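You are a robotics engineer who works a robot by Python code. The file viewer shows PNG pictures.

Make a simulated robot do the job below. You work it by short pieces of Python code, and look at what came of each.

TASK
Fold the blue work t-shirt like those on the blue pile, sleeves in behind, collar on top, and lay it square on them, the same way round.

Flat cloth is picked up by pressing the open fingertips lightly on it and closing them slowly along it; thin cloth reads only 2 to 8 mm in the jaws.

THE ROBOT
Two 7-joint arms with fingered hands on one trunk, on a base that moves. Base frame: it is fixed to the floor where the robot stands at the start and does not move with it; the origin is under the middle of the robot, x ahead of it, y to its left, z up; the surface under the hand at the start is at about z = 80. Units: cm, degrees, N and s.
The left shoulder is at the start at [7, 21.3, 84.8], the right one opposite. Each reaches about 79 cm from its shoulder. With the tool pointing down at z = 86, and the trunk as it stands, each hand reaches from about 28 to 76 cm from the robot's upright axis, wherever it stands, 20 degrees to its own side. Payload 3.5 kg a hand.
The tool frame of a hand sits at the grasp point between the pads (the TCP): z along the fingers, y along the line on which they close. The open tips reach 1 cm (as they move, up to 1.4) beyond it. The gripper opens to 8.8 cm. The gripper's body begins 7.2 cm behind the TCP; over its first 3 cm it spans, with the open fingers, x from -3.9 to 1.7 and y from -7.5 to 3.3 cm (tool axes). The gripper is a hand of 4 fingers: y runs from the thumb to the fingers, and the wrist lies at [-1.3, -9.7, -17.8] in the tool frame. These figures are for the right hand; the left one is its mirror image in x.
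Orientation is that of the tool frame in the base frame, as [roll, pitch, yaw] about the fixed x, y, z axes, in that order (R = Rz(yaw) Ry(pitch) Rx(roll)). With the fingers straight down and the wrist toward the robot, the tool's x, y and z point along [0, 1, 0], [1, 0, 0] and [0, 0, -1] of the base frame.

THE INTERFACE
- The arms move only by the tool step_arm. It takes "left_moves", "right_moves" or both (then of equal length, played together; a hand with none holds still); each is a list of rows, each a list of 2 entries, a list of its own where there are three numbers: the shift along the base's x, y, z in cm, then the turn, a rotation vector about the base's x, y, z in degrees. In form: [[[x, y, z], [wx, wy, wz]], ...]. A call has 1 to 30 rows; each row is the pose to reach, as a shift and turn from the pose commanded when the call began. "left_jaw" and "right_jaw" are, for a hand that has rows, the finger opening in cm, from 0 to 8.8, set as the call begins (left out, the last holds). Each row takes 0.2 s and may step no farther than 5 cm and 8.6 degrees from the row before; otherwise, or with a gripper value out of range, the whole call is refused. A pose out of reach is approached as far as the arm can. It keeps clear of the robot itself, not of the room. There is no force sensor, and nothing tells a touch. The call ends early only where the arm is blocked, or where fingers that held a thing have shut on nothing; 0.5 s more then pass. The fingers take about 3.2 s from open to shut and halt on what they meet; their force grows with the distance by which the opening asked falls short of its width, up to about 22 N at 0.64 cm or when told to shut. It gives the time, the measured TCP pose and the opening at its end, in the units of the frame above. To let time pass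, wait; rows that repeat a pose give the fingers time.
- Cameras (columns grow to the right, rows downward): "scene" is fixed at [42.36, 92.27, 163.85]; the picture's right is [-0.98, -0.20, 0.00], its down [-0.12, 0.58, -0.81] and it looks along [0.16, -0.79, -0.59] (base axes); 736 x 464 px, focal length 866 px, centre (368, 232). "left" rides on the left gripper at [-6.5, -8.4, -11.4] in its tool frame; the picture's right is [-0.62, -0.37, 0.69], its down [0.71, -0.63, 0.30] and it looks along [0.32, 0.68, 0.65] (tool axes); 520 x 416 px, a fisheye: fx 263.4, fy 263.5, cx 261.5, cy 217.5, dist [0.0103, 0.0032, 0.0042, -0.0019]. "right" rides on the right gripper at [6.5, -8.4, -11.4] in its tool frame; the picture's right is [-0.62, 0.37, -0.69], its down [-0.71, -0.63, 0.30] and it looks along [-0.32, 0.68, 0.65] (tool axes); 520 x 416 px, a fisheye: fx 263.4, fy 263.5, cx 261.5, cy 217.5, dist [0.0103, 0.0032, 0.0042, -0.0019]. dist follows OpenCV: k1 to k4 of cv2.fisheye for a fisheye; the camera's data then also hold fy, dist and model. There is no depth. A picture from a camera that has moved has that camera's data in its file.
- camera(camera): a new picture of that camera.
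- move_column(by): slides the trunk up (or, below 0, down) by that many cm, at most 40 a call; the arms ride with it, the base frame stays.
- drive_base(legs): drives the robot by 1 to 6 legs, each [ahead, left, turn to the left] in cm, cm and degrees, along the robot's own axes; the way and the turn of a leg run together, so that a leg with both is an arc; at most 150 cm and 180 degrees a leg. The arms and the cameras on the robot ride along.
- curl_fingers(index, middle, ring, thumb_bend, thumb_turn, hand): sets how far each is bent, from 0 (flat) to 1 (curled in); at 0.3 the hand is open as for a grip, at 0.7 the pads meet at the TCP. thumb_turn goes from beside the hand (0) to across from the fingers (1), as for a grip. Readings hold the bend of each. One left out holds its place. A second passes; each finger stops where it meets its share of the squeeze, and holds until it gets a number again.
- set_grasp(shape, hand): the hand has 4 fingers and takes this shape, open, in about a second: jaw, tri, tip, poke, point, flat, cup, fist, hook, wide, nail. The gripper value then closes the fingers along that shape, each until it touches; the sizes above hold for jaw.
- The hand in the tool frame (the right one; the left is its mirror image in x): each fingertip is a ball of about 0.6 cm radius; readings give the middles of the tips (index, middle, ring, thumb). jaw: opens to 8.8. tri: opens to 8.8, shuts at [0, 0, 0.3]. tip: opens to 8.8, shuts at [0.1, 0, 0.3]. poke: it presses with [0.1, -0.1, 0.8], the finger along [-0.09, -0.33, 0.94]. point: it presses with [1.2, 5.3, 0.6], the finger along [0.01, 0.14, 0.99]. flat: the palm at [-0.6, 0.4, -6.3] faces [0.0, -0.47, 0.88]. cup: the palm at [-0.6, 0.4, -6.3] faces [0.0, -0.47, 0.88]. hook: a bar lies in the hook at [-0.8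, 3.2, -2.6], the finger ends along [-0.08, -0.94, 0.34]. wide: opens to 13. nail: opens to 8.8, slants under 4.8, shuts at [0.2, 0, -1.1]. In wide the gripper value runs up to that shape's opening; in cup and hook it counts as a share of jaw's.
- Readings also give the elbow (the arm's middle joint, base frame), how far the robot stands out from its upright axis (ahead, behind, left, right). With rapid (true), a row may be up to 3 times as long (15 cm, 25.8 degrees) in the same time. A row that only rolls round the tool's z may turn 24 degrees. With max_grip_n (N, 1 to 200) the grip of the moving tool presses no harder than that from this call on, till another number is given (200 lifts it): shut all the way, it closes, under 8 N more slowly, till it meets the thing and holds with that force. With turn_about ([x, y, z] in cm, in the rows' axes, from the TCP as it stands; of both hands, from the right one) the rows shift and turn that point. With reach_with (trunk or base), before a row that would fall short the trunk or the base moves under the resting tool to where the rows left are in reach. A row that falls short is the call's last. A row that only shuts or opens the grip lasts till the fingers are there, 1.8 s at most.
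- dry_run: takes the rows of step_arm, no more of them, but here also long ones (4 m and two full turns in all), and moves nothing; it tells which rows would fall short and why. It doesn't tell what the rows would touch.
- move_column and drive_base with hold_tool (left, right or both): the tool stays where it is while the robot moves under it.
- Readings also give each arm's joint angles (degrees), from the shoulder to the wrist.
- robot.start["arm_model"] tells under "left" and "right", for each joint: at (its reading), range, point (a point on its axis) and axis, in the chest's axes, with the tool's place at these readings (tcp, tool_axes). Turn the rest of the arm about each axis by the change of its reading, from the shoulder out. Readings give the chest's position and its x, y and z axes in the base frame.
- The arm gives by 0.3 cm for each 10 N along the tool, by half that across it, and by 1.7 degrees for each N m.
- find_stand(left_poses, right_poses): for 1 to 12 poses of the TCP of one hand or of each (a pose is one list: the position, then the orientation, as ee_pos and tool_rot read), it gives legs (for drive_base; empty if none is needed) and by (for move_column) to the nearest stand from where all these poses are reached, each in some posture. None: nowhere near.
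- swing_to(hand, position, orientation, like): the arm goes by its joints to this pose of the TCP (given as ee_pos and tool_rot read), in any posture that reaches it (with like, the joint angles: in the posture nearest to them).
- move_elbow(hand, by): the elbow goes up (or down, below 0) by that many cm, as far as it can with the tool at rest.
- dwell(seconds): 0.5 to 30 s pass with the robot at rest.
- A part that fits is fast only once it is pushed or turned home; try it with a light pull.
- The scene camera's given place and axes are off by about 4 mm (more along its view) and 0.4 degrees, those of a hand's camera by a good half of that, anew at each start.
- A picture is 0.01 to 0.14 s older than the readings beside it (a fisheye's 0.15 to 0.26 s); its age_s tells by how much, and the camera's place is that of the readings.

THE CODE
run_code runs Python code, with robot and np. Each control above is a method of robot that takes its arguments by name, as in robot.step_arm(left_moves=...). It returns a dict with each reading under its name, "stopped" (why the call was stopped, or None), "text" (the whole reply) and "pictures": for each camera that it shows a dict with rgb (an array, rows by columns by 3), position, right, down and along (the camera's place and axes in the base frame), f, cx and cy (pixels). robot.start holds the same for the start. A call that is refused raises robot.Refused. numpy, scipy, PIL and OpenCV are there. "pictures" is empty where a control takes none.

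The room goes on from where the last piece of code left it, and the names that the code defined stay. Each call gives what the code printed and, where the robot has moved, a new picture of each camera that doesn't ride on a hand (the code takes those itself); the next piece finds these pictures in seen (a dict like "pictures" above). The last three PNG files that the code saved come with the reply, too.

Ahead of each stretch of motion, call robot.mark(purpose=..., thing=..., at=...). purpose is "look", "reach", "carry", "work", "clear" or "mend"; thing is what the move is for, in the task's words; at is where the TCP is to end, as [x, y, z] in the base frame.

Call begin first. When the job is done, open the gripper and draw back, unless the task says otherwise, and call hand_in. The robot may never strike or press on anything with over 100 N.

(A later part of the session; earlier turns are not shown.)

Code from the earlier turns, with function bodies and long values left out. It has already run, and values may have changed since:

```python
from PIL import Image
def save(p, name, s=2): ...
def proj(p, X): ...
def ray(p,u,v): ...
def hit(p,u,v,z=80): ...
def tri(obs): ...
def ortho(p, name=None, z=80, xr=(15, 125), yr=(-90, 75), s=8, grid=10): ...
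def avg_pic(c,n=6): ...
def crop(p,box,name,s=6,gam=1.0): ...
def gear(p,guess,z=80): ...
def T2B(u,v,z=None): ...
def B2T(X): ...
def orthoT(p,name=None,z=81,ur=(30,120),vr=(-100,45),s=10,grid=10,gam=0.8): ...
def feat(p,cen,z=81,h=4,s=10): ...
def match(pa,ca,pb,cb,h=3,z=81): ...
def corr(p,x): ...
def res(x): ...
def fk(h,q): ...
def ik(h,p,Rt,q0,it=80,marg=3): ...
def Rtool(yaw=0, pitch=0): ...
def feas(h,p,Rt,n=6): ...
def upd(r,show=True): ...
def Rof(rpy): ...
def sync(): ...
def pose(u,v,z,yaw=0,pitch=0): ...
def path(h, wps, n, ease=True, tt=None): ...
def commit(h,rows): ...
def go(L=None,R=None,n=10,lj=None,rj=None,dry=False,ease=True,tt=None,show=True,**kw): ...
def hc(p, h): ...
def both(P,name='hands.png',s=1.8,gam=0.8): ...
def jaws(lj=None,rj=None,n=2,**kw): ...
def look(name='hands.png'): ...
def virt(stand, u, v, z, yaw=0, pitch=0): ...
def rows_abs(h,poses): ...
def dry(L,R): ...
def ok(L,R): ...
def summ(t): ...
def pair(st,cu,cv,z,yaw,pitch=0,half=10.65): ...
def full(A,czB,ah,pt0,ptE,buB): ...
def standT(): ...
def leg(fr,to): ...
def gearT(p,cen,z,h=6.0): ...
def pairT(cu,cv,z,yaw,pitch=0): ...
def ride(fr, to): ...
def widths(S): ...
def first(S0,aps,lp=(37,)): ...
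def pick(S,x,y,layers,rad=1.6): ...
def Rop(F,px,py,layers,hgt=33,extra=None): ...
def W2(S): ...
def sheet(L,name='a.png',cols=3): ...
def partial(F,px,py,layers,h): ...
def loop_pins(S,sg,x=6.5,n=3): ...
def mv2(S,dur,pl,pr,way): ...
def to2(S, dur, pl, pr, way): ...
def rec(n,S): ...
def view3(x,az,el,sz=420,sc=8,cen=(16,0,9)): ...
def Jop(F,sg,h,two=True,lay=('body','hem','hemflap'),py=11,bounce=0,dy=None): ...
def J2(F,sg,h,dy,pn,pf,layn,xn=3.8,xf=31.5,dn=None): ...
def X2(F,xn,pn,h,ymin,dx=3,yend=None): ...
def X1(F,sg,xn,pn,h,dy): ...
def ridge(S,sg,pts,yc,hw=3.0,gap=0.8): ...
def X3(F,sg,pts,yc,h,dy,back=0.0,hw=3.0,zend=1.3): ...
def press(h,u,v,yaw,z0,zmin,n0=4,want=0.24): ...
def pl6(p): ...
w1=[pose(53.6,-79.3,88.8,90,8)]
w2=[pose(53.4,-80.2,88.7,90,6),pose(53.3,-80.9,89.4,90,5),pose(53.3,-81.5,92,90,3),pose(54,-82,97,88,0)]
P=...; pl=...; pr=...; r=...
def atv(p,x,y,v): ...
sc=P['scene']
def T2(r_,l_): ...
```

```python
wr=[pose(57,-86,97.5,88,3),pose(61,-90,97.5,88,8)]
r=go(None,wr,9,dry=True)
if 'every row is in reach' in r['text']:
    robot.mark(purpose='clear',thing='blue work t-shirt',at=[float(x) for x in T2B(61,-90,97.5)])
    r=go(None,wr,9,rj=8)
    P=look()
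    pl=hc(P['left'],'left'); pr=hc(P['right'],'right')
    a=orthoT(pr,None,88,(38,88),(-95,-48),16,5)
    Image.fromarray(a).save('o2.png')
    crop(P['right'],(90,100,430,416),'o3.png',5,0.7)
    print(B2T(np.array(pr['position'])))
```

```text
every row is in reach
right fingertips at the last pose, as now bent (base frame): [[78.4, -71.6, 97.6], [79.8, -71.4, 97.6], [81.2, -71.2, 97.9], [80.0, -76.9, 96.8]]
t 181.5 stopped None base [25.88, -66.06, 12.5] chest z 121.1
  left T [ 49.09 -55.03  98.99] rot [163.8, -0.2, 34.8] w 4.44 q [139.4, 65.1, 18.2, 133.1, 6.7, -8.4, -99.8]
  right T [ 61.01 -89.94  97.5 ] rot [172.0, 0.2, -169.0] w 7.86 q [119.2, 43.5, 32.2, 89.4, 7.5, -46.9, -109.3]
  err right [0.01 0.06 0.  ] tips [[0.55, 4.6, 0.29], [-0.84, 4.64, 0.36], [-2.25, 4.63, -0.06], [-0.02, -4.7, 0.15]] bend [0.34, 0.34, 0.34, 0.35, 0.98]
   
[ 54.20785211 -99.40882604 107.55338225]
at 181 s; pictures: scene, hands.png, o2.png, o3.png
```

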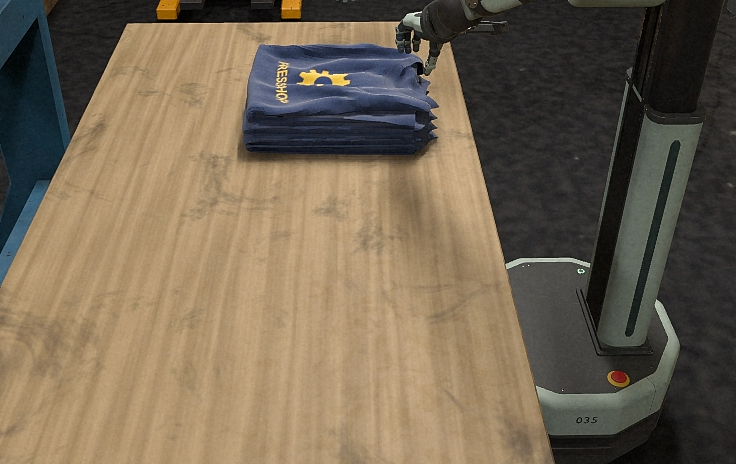

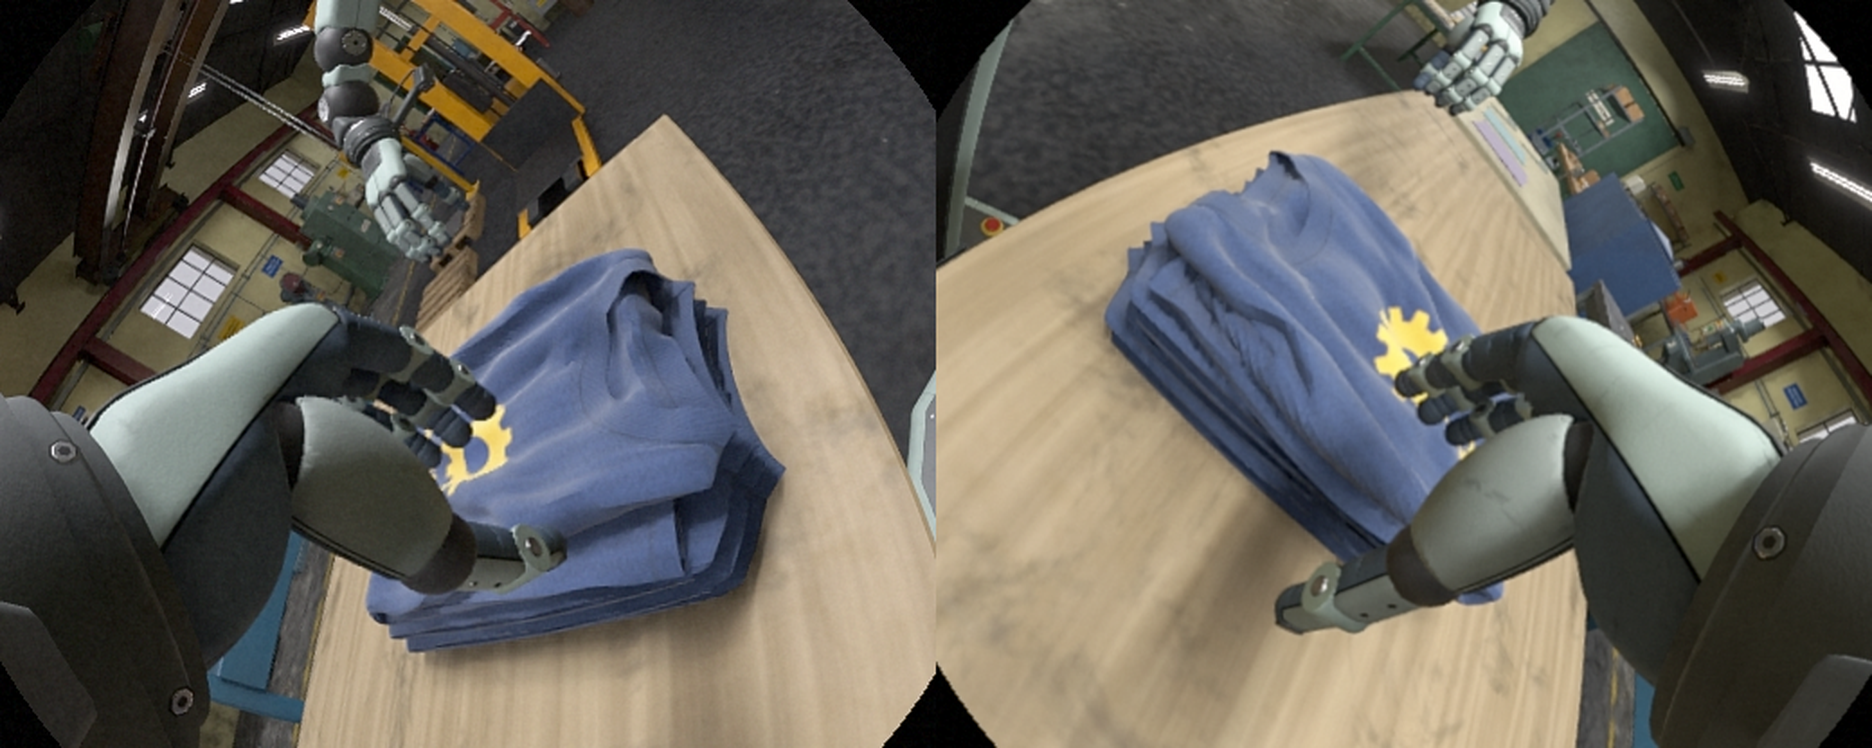

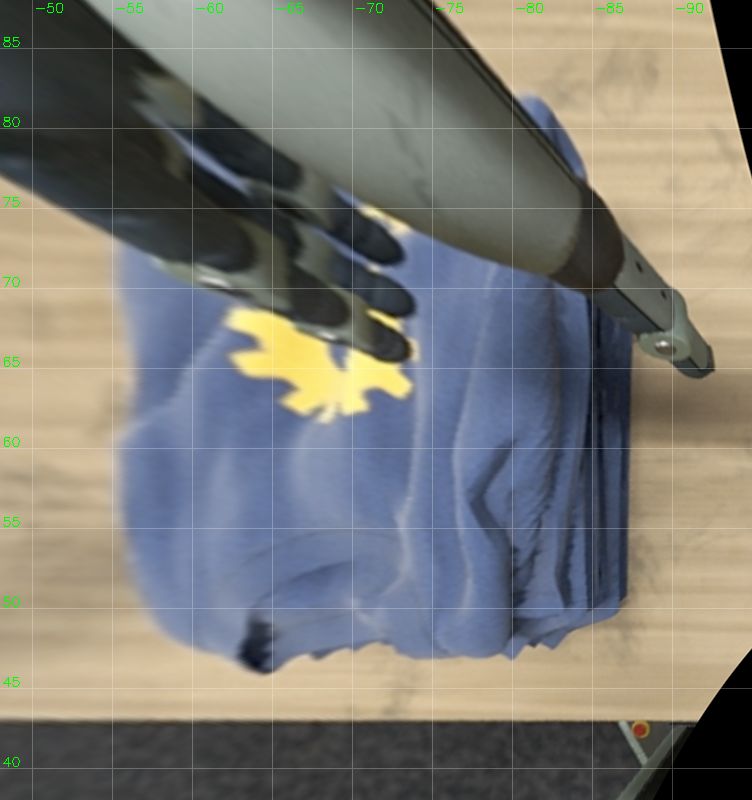

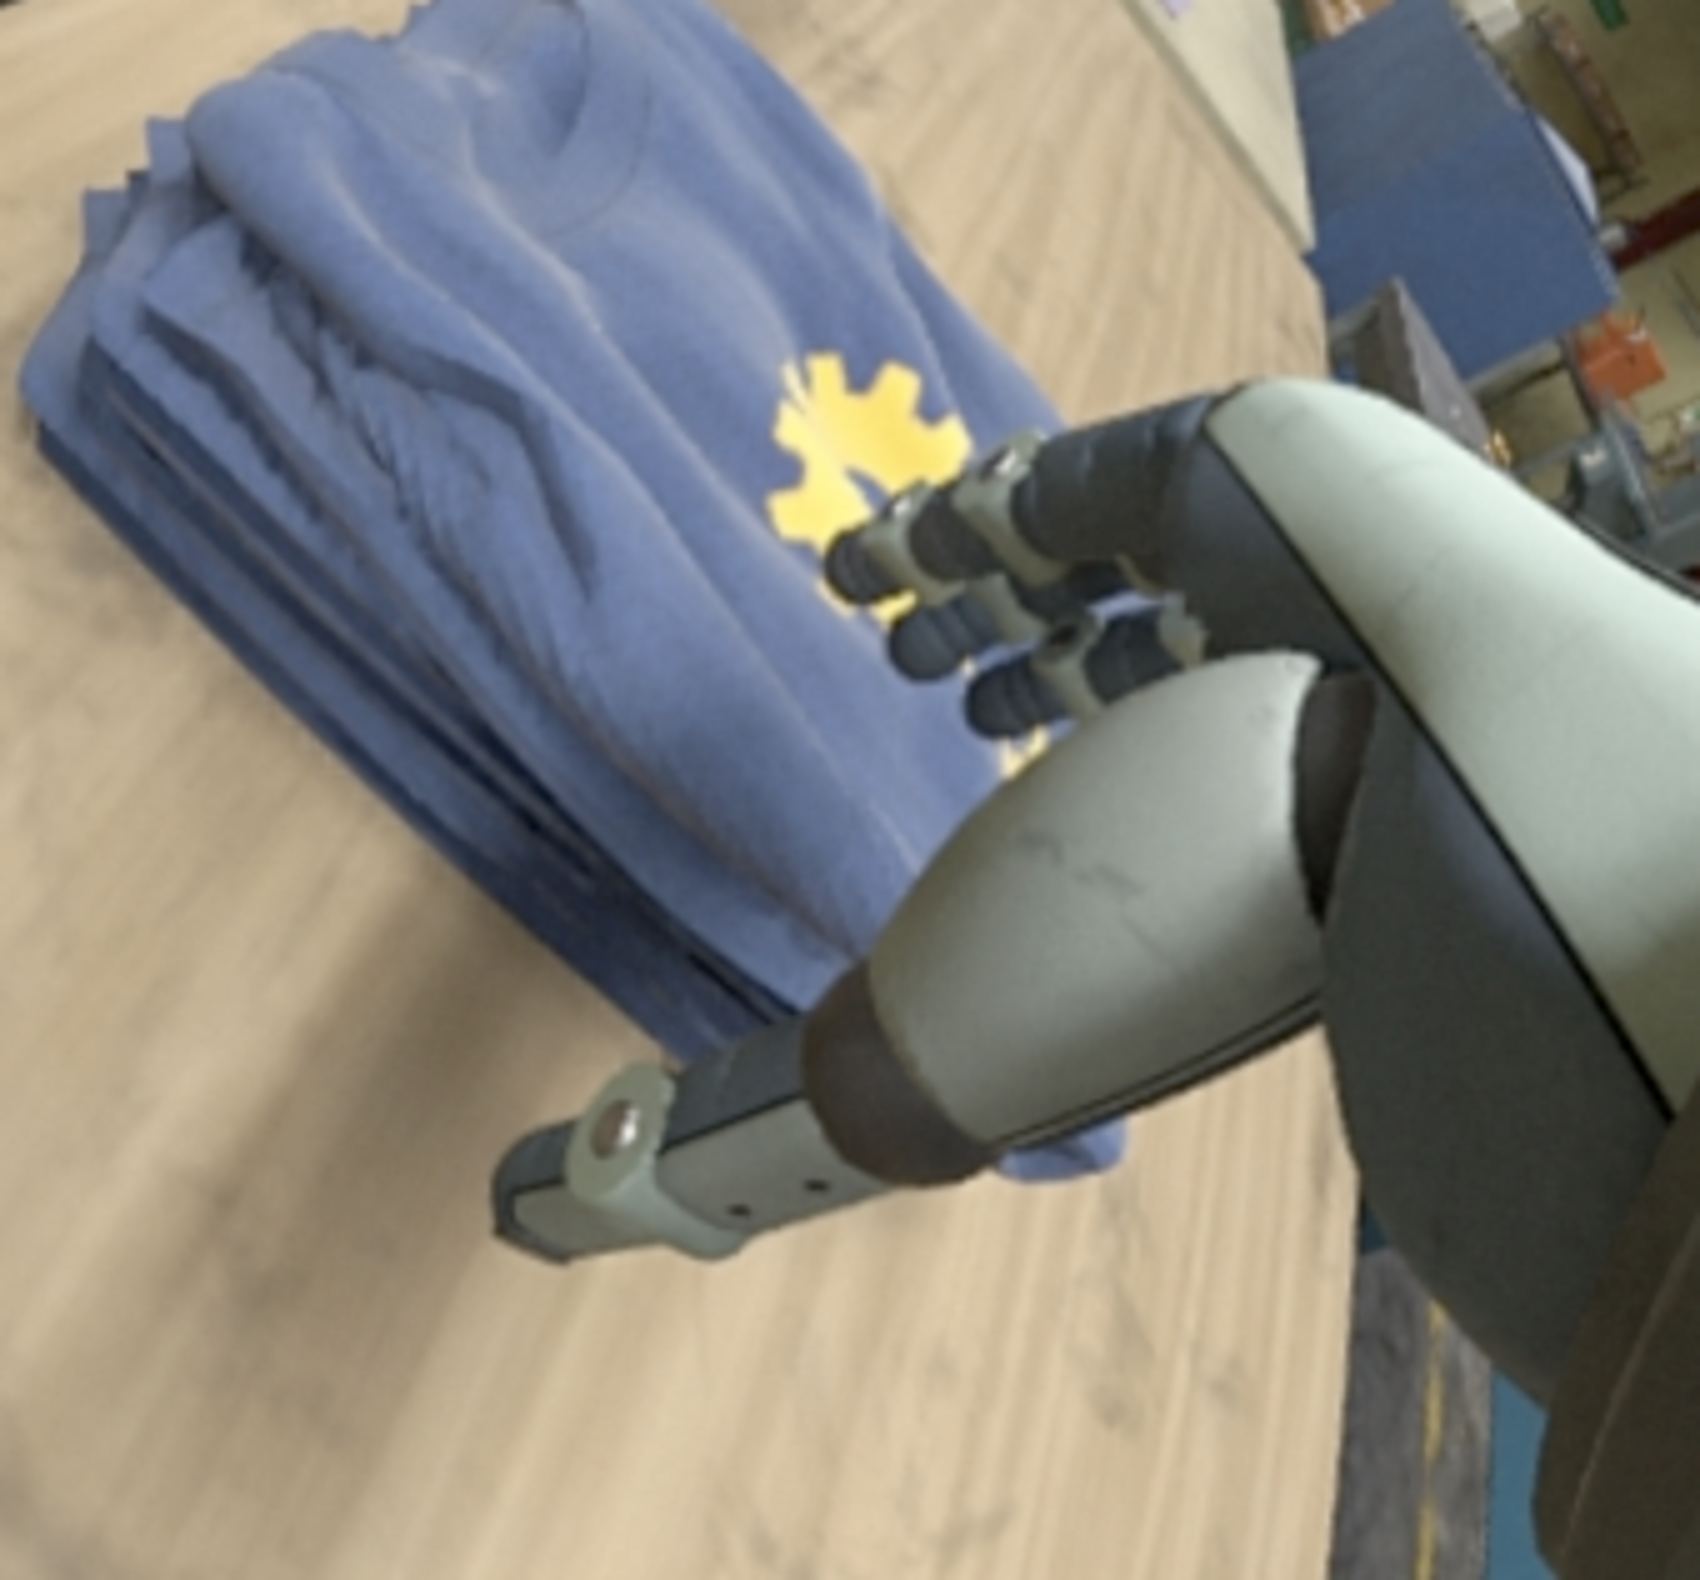

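```python
wl=[pose(54.5,-57.5,95,-84,4),pose(56,-57.9,91.8,-90,0),pose(56,-56.8,89.9,-90,0),pose(56,-55.2,88.6,-90,0)]
wr=[pose(60.5,-83.5,95.3,90,2),pose(60,-82.1,92.6,90,0),pose(60,-83.1,90.4,90,0),pose(60,-84.6,88.9,90,0)]
tt=np.array([0,0.38,0.58,0.78,1])
r=go(wl,wr,16,dry=True,tt=tt)
if 'every row is in reach' in r['text']:
    robot.mark(purpose='mend',thing='shoulder folds of the blue work t-shirt',at=[float(x) for x in T2B(60,-84.6,88.9)])
    r=go(wl,wr,16,lj=8,tt=tt)
    P=look()
    pl=hc(P['left'],'left'); pr=hc(P['right'],'right')
    a=orthoT(pr,None,87.5,(38,88),(-95,-48),16,5)
    b=orthoT(pl,None,87.5,(38,88),(-95,-48),16,5)
    Image.fromarray(np.hstack([a,b])).save('o2.png')
    crop(P['scene'],(200,0,510,180),'sc.png',4,0.7)
```

```text
every row is in reach
left fingertips at the last pose, as now bent (base frame): [[67.0, -44.3, 88.3], [68.4, -44.1, 88.2], [69.8, -43.8, 88.6], [66.2, -38.6, 88.3]]
right fingertips at the last pose, as now bent (base frame): [[75.8, -64.8, 88.6], [77.1, -64.5, 88.5], [78.5, -64.2, 88.9], [78.3, -73.8, 88.7]]
t 185.0 stopped None base [25.88, -66.06, 12.5] chest z 121.1
  left T [ 56.06 -55.31  88.58] rot [179.8, -0.1, 12.8] w 8.13 q [113.9, 33.6, 25.5, 101.1, 1.2, -25.5, -106.8]
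  right T [ 60.03 -84.55  88.84] rot [179.7, -0.1, -167.3] w 7.86 q [108.4, 32.2, 33.5, 89.6, 6.9, -32.8, -108.4]
  err left [ 0.06 -0.11 -0.02] tips [[-0.46, 4.67, 0.44], [0.91, 4.69, 0.35], [2.31, 4.67, -0.04], [0.08, -4.54, 0.14]] bend [0.33, 0.33, 0.34, 0.33, 0.98]
  err right [ 0.03  0.05 -0.06] tips [[0.55, 4.6, 0.29], [-0.86, 4.51, 0.27], [-2.25, 4.63, -0.06], [-0.02, -4.7, 0.15]] bend [0.34, 0.34, 0.34, 0.35, 0.98]
at 185 s; pictures: scene, hands.png, o2.png, sc.png
```

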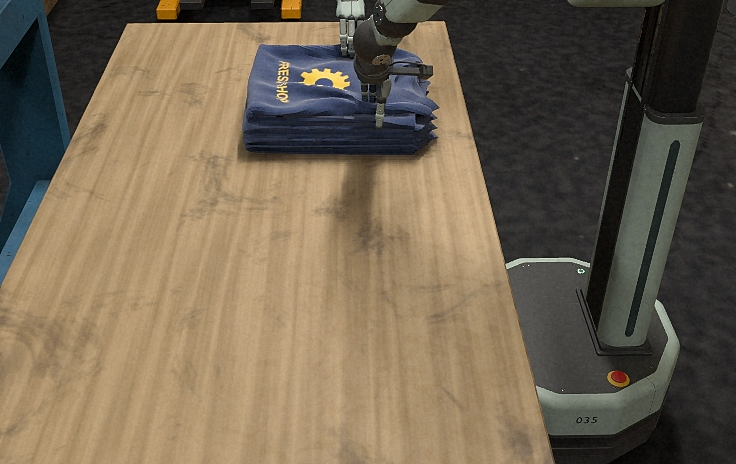

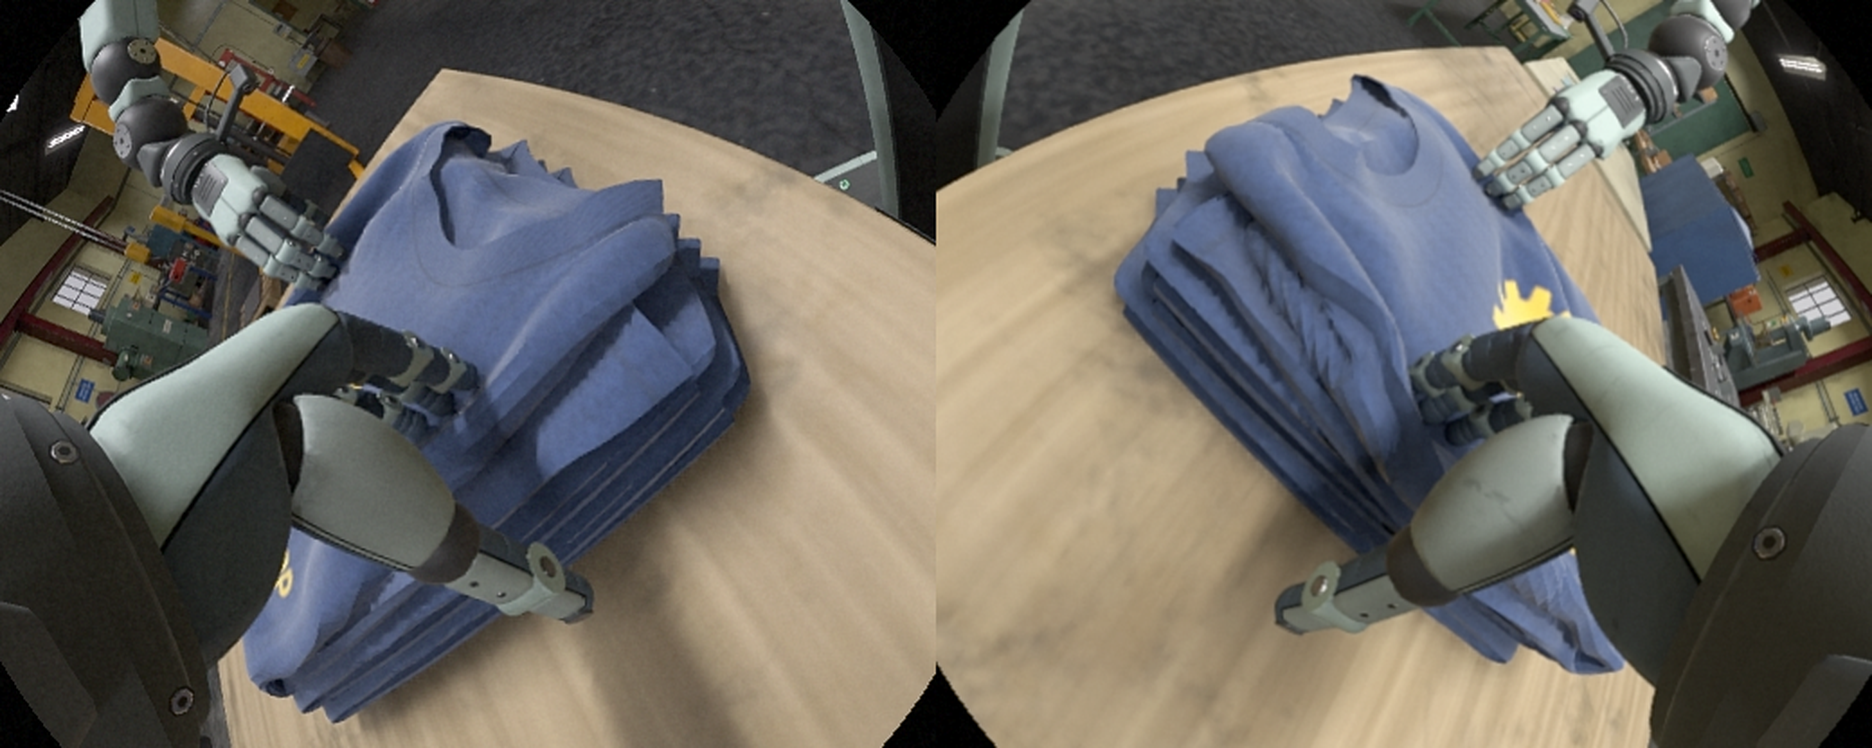

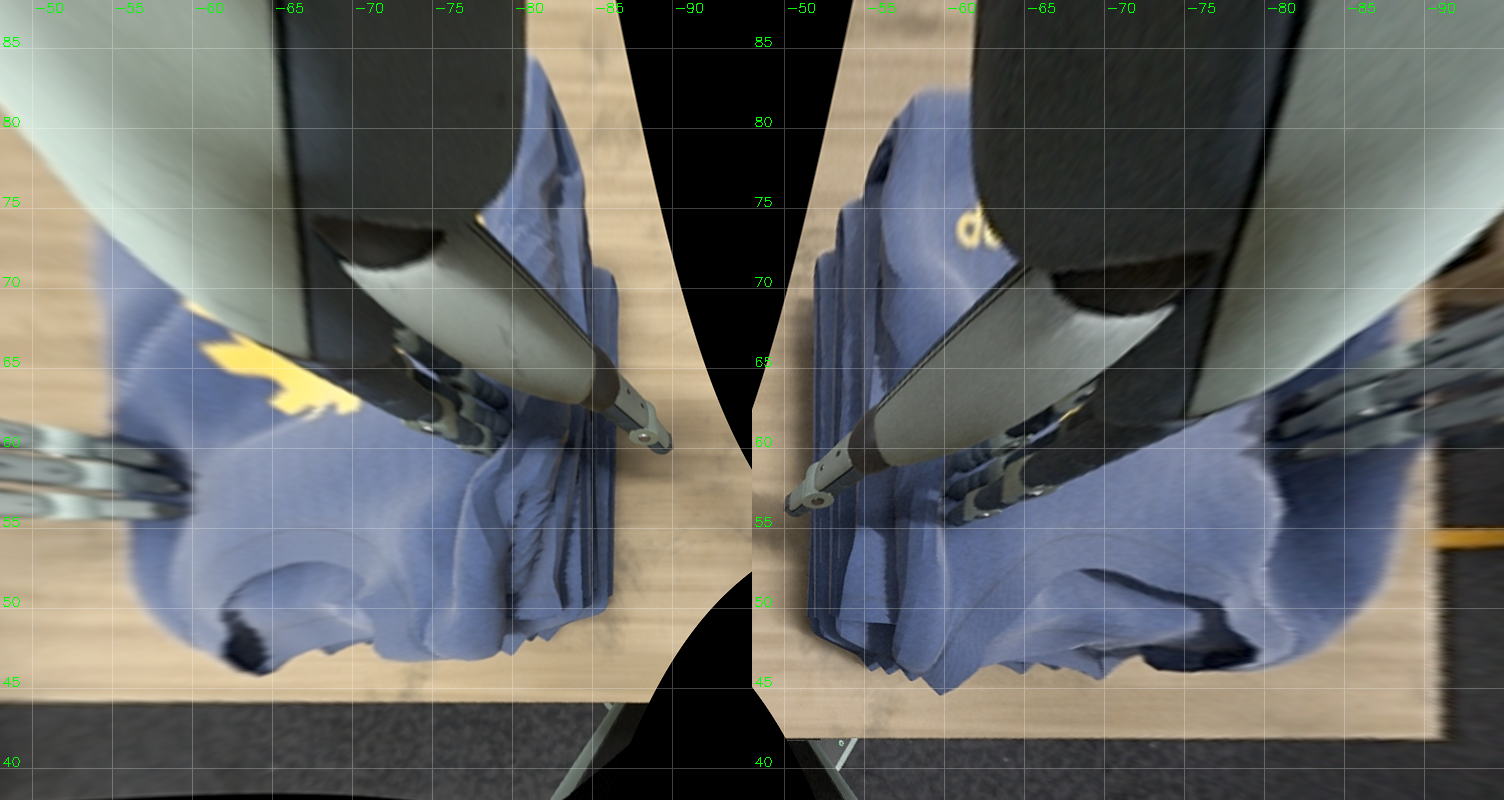

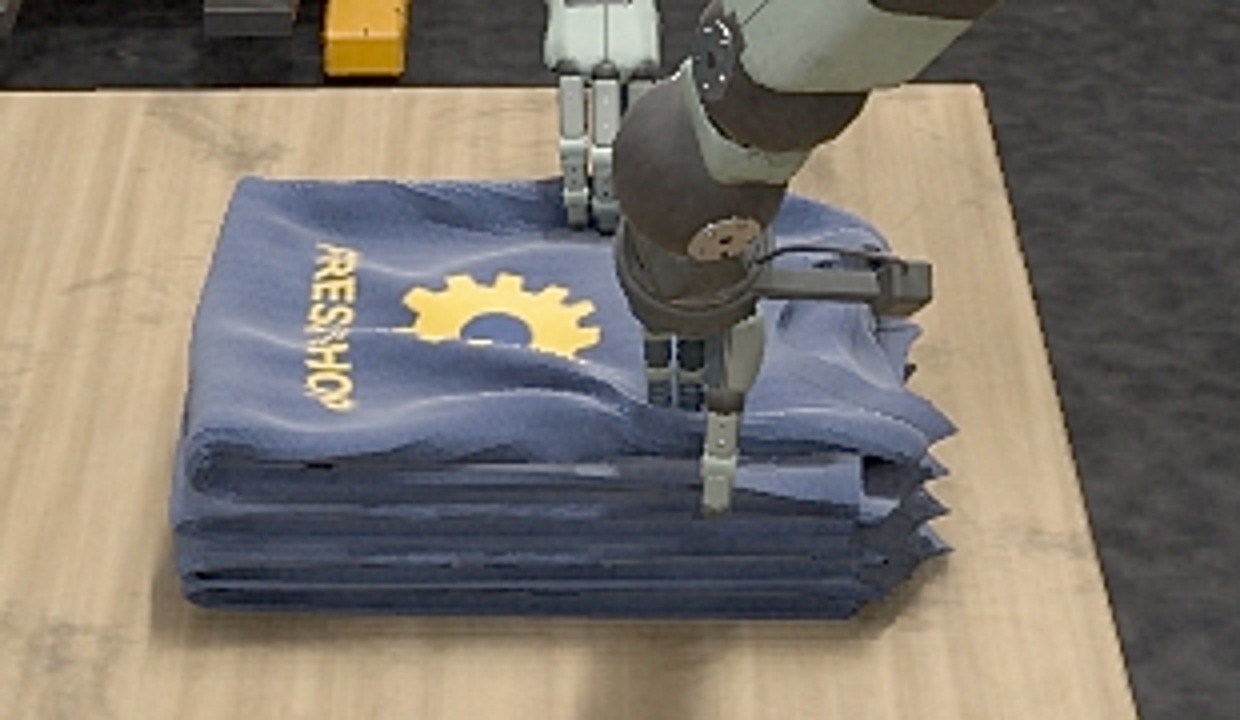

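```python
wl=[pose(56,-54.2,88.35,-90,0),pose(56,-53.2,88.3,-90,0),pose(56,-52.6,89.6,-90,0),pose(55.5,-52,93,-88,1),pose(55,-51,96.5,-86,3)]
wr=[pose(60,-85.6,88.6,90,0),pose(60,-86.7,88.5,90,0),pose(60,-87.3,89.9,90,0),pose(59.5,-87.9,93.3,89,1),pose(59,-88.8,96.8,88,3)]
tt=np.array([0,0.22,0.44,0.62,0.8,1])
r=go(wl,wr,13,dry=True,tt=tt)
if 'every row is in reach' in r['text']:
    r=go(wl,wr,13,tt=tt,ease=False)
    P=look()
    pl=hc(P['left'],'left'); pr=hc(P['right'],'right')
    a=orthoT(pr,None,87.5,(38,88),(-95,-48),16,5)
    b=orthoT(pl,None,87.5,(38,88),(-95,-48),16,5)
    Image.fromarray(np.hstack([a,b])).save('o2.png')
    crop(P['scene'],(200,0,510,180),'sc.png',4,0.7)
```

```text
every row is in reach
left fingertips at the last pose, as now bent (base frame): [[65.8, -42.1, 96.3], [67.2, -41.8, 96.3], [68.5, -41.3, 96.7], [63.8, -33.2, 96.0]]
right fingertips at the last pose, as now bent (base frame): [[75.9, -69.1, 96.7], [77.3, -68.8, 96.7], [78.6, -68.6, 97.0], [78.1, -78.1, 96.3]]
t 188.1 stopped None base [25.88, -66.06, 12.5] chest z 121.15
  left T [ 54.98 -51.03  96.46] rot [176.9, 0.0, 16.8] w 8.1 q [130.3, 44.7, 21.2, 108.7, 6.5, -32.4, -106.1]
  right T [ 58.98 -88.76  96.82] rot [177.0, 0.0, -169.0] w 7.95 q [122.4, 42.0, 31.0, 96.5, 11.6, -40.0, -108.9]
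  err left [-0.02 -0.03 -0.04] tips [[-0.49, 4.63, 0.3], [0.84, 4.58, 0.41], [2.25, 4.73, 0.08], [0.08, -4.54, 0.14]] bend [0.33, 0.34, 0.33, 0.33, 0.98]
  err right [-0.02  0.04  0.02] tips [[0.45, 4.46, 0.5], [-0.86, 4.51, 0.27], [-2.25, 4.63, -0.06], [-0.02, -4.7, 0.15]] bend [0.33, 0.34, 0.34, 0.35, 0.98]
at 188 s; pictures: scene, hands.png, o2.png, sc.png
```

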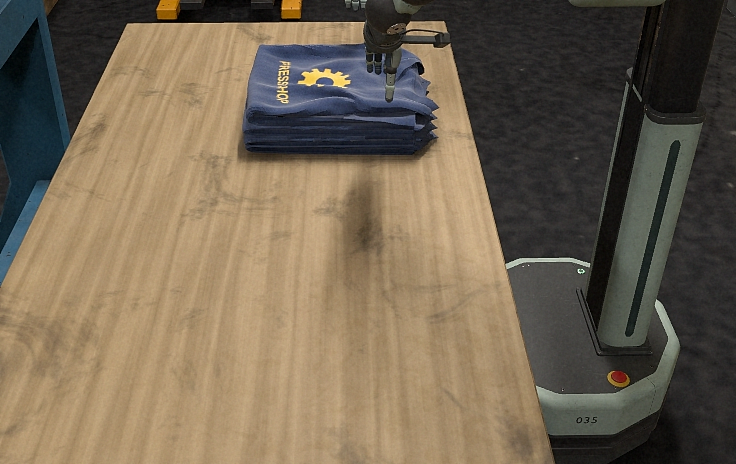

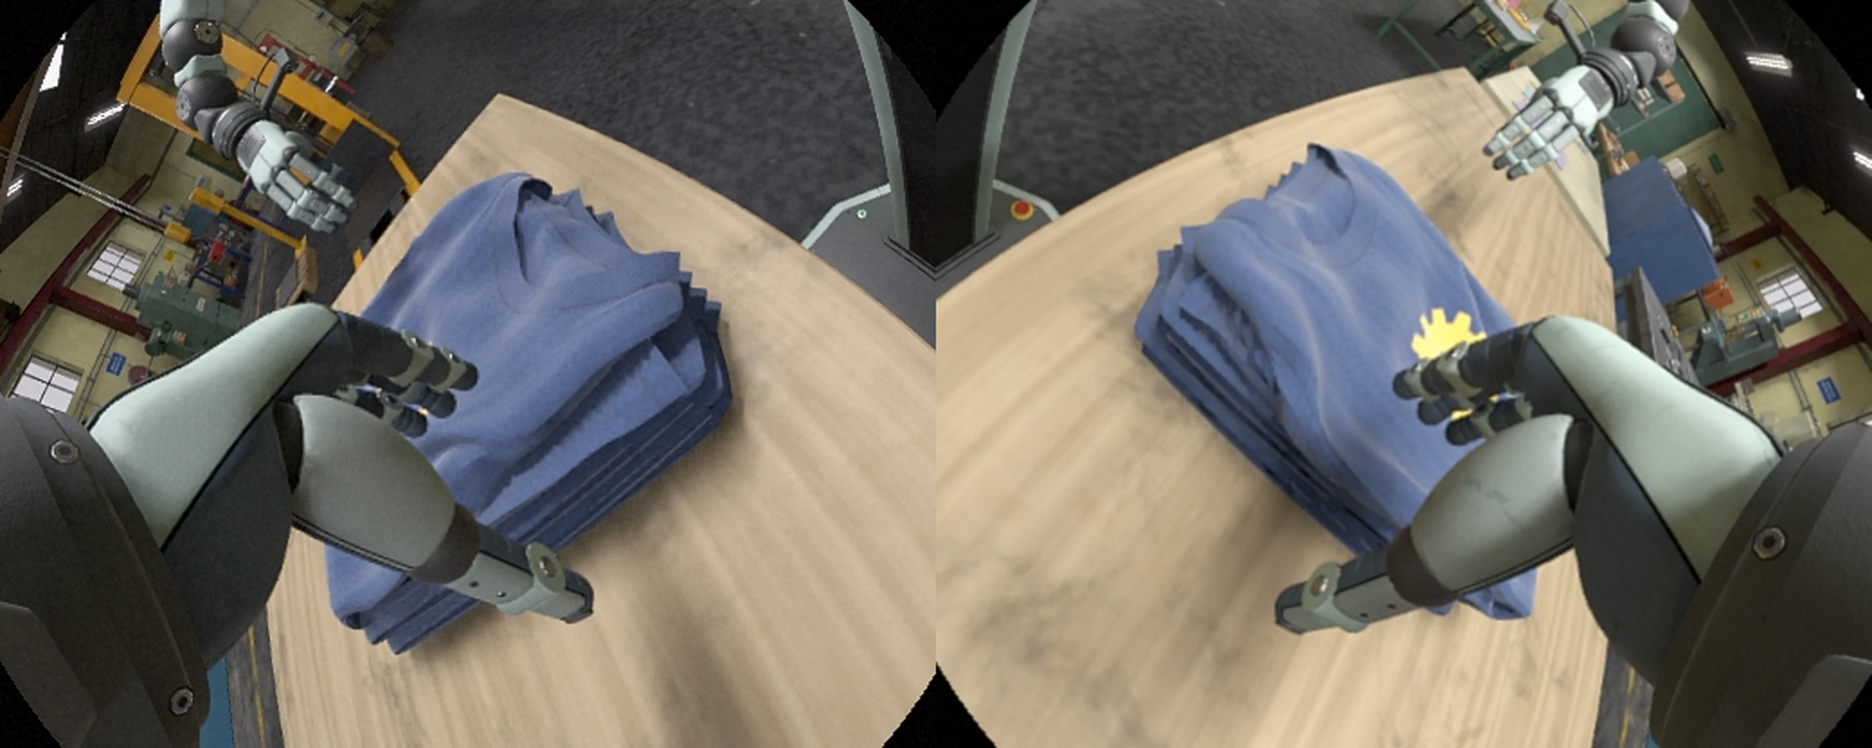

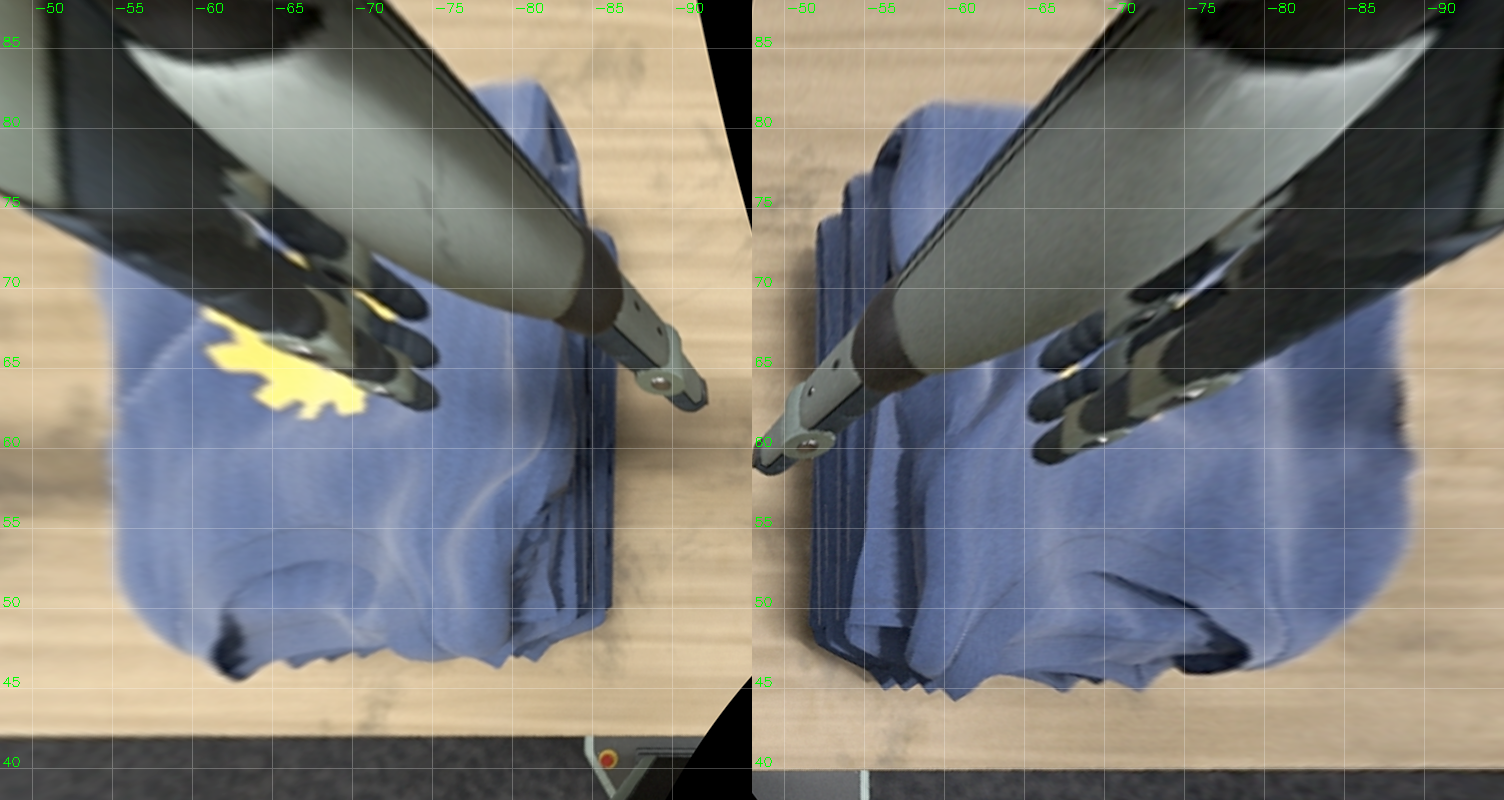

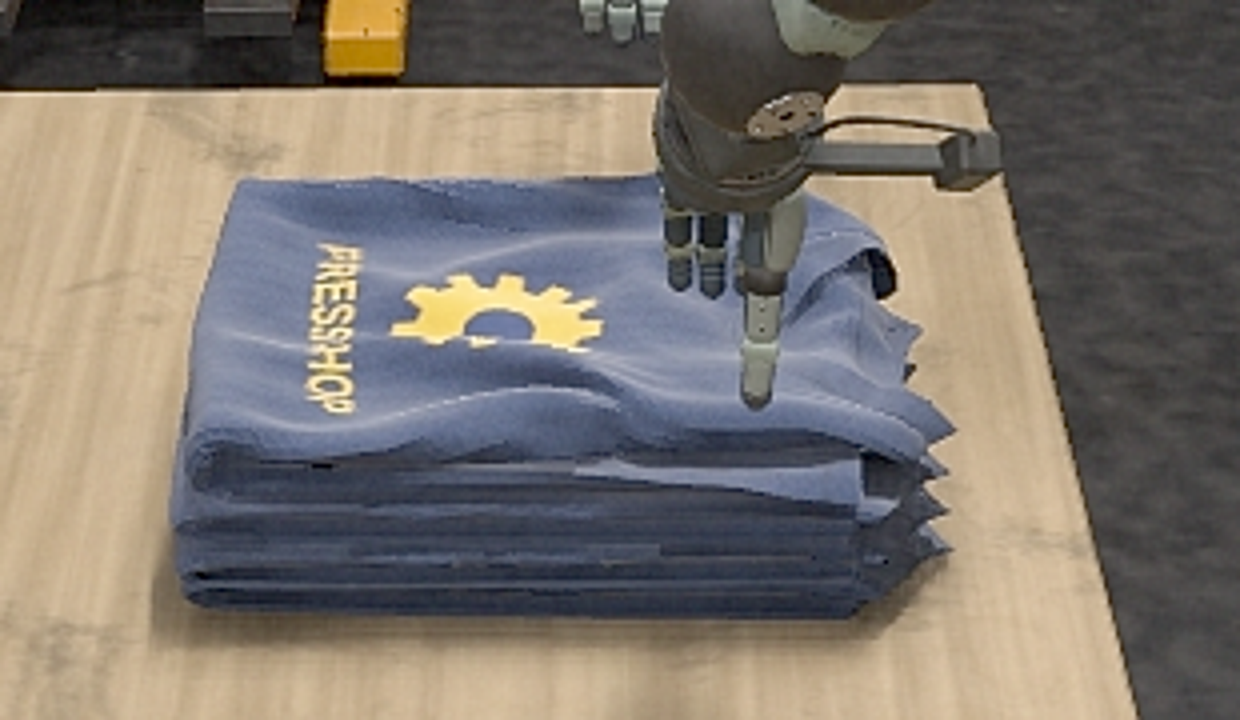

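```python
wl=[pose(53,-56.3,94.5,-89,1),pose(51.8,-58.0,91.3,-90,0),pose(51.8,-56.8,89.5,-90,0),pose(51.8,-55.1,88.4,-90,0),pose(51.8,-53.5,88.25,-90,0),pose(51.8,-52.8,89.6,-90,0),pose(52,-52,93,-88,1),pose(52.5,-50.5,97,-86,3)]
wr=[pose(54.5,-83.5,95.3,90,1),pose(52.2,-81.4,92.4,90,0),pose(52.2,-82.8,90.2,90,0),pose(52.1,-84.6,88.8,90,0),pose(52,-86.6,88.45,90,0),pose(52,-87.3,89.8,90,0),pose(52.2,-88,93.3,89,1),pose(52.7,-89.2,97.3,88,3)]
tt=np.array([0,0.16,0.3,0.42,0.55,0.68,0.78,0.89,1])
r=go(wl,wr,26,dry=True,tt=tt,ease=False)
if 'every row is in reach' in r['text']:
    robot.mark(purpose='mend',thing='shoulder folds of the blue work t-shirt',at=[float(x) for x in T2B(52.7,-89.2,97.3)])
    r=go(wl,wr,26,tt=tt,ease=False)
    P=look()
    pl=hc(P['left'],'left'); pr=hc(P['right'],'right')
    a=orthoT(pr,None,87.5,(38,88),(-95,-48),16,5)
    b=orthoT(pl,None,87.5,(38,88),(-95,-48),16,5)
    Image.fromarray(np.hstack([a,b])).save('o2.png')
    crop(P['scene'],(200,0,510,180),'sc.png',4,0.7)
    print(B2T(np.array(pl['position'])),B2T(np.array(pr['position'])))
```

```text
every row is in reach
left fingertips at the last pose, as now bent (base frame): [[63.3, -42.2, 96.9], [64.6, -41.8, 96.8], [66.0, -41.5, 97.2], [61.2, -33.2, 96.5]]
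right fingertips at the last pose, as now bent (base frame): [[69.8, -70.9, 97.1], [71.2, -70.6, 97.2], [72.6, -70.3, 97.5], [72.1, -79.9, 96.8]]
t 193.8 stopped None base [25.88, -66.06, 12.5] chest z 121.14
  left T [ 52.61 -50.55  96.98] rot [176.9, -0.1, 16.6] w 8.13 q [135.5, 46.9, 17.2, 114.5, 7.0, -30.6, -107.1]
  right T [ 52.77 -89.2   97.25] rot [176.9, 0.0, -169.0] w 8.01 q [131.5, 49.9, 25.8, 112.5, 15.2, -32.7, -111.0]
  err left [ 0.11 -0.05 -0.02] tips [[-0.49, 4.63, 0.3], [0.84, 4.58, 0.41], [2.25, 4.73, 0.08], [0.08, -4.54, 0.14]] bend [0.33, 0.33, 0.33, 0.33, 0.98]
  err right [ 0.07  0.   -0.05] tips [[0.45, 4.46, 0.5], [-0.91, 4.59, 0.47], [-2.25, 4.63, -0.06], [-0.02, -4.7, 0.15]] bend [0.33, 0.33, 0.34, 0.35, 0.98]
   
[ 45.54122471 -41.71453348 108.05255415] [ 46.03952925 -97.72227696 108.09858347]
at 194 s; pictures: scene, hands.png, o2.png, sc.png
```

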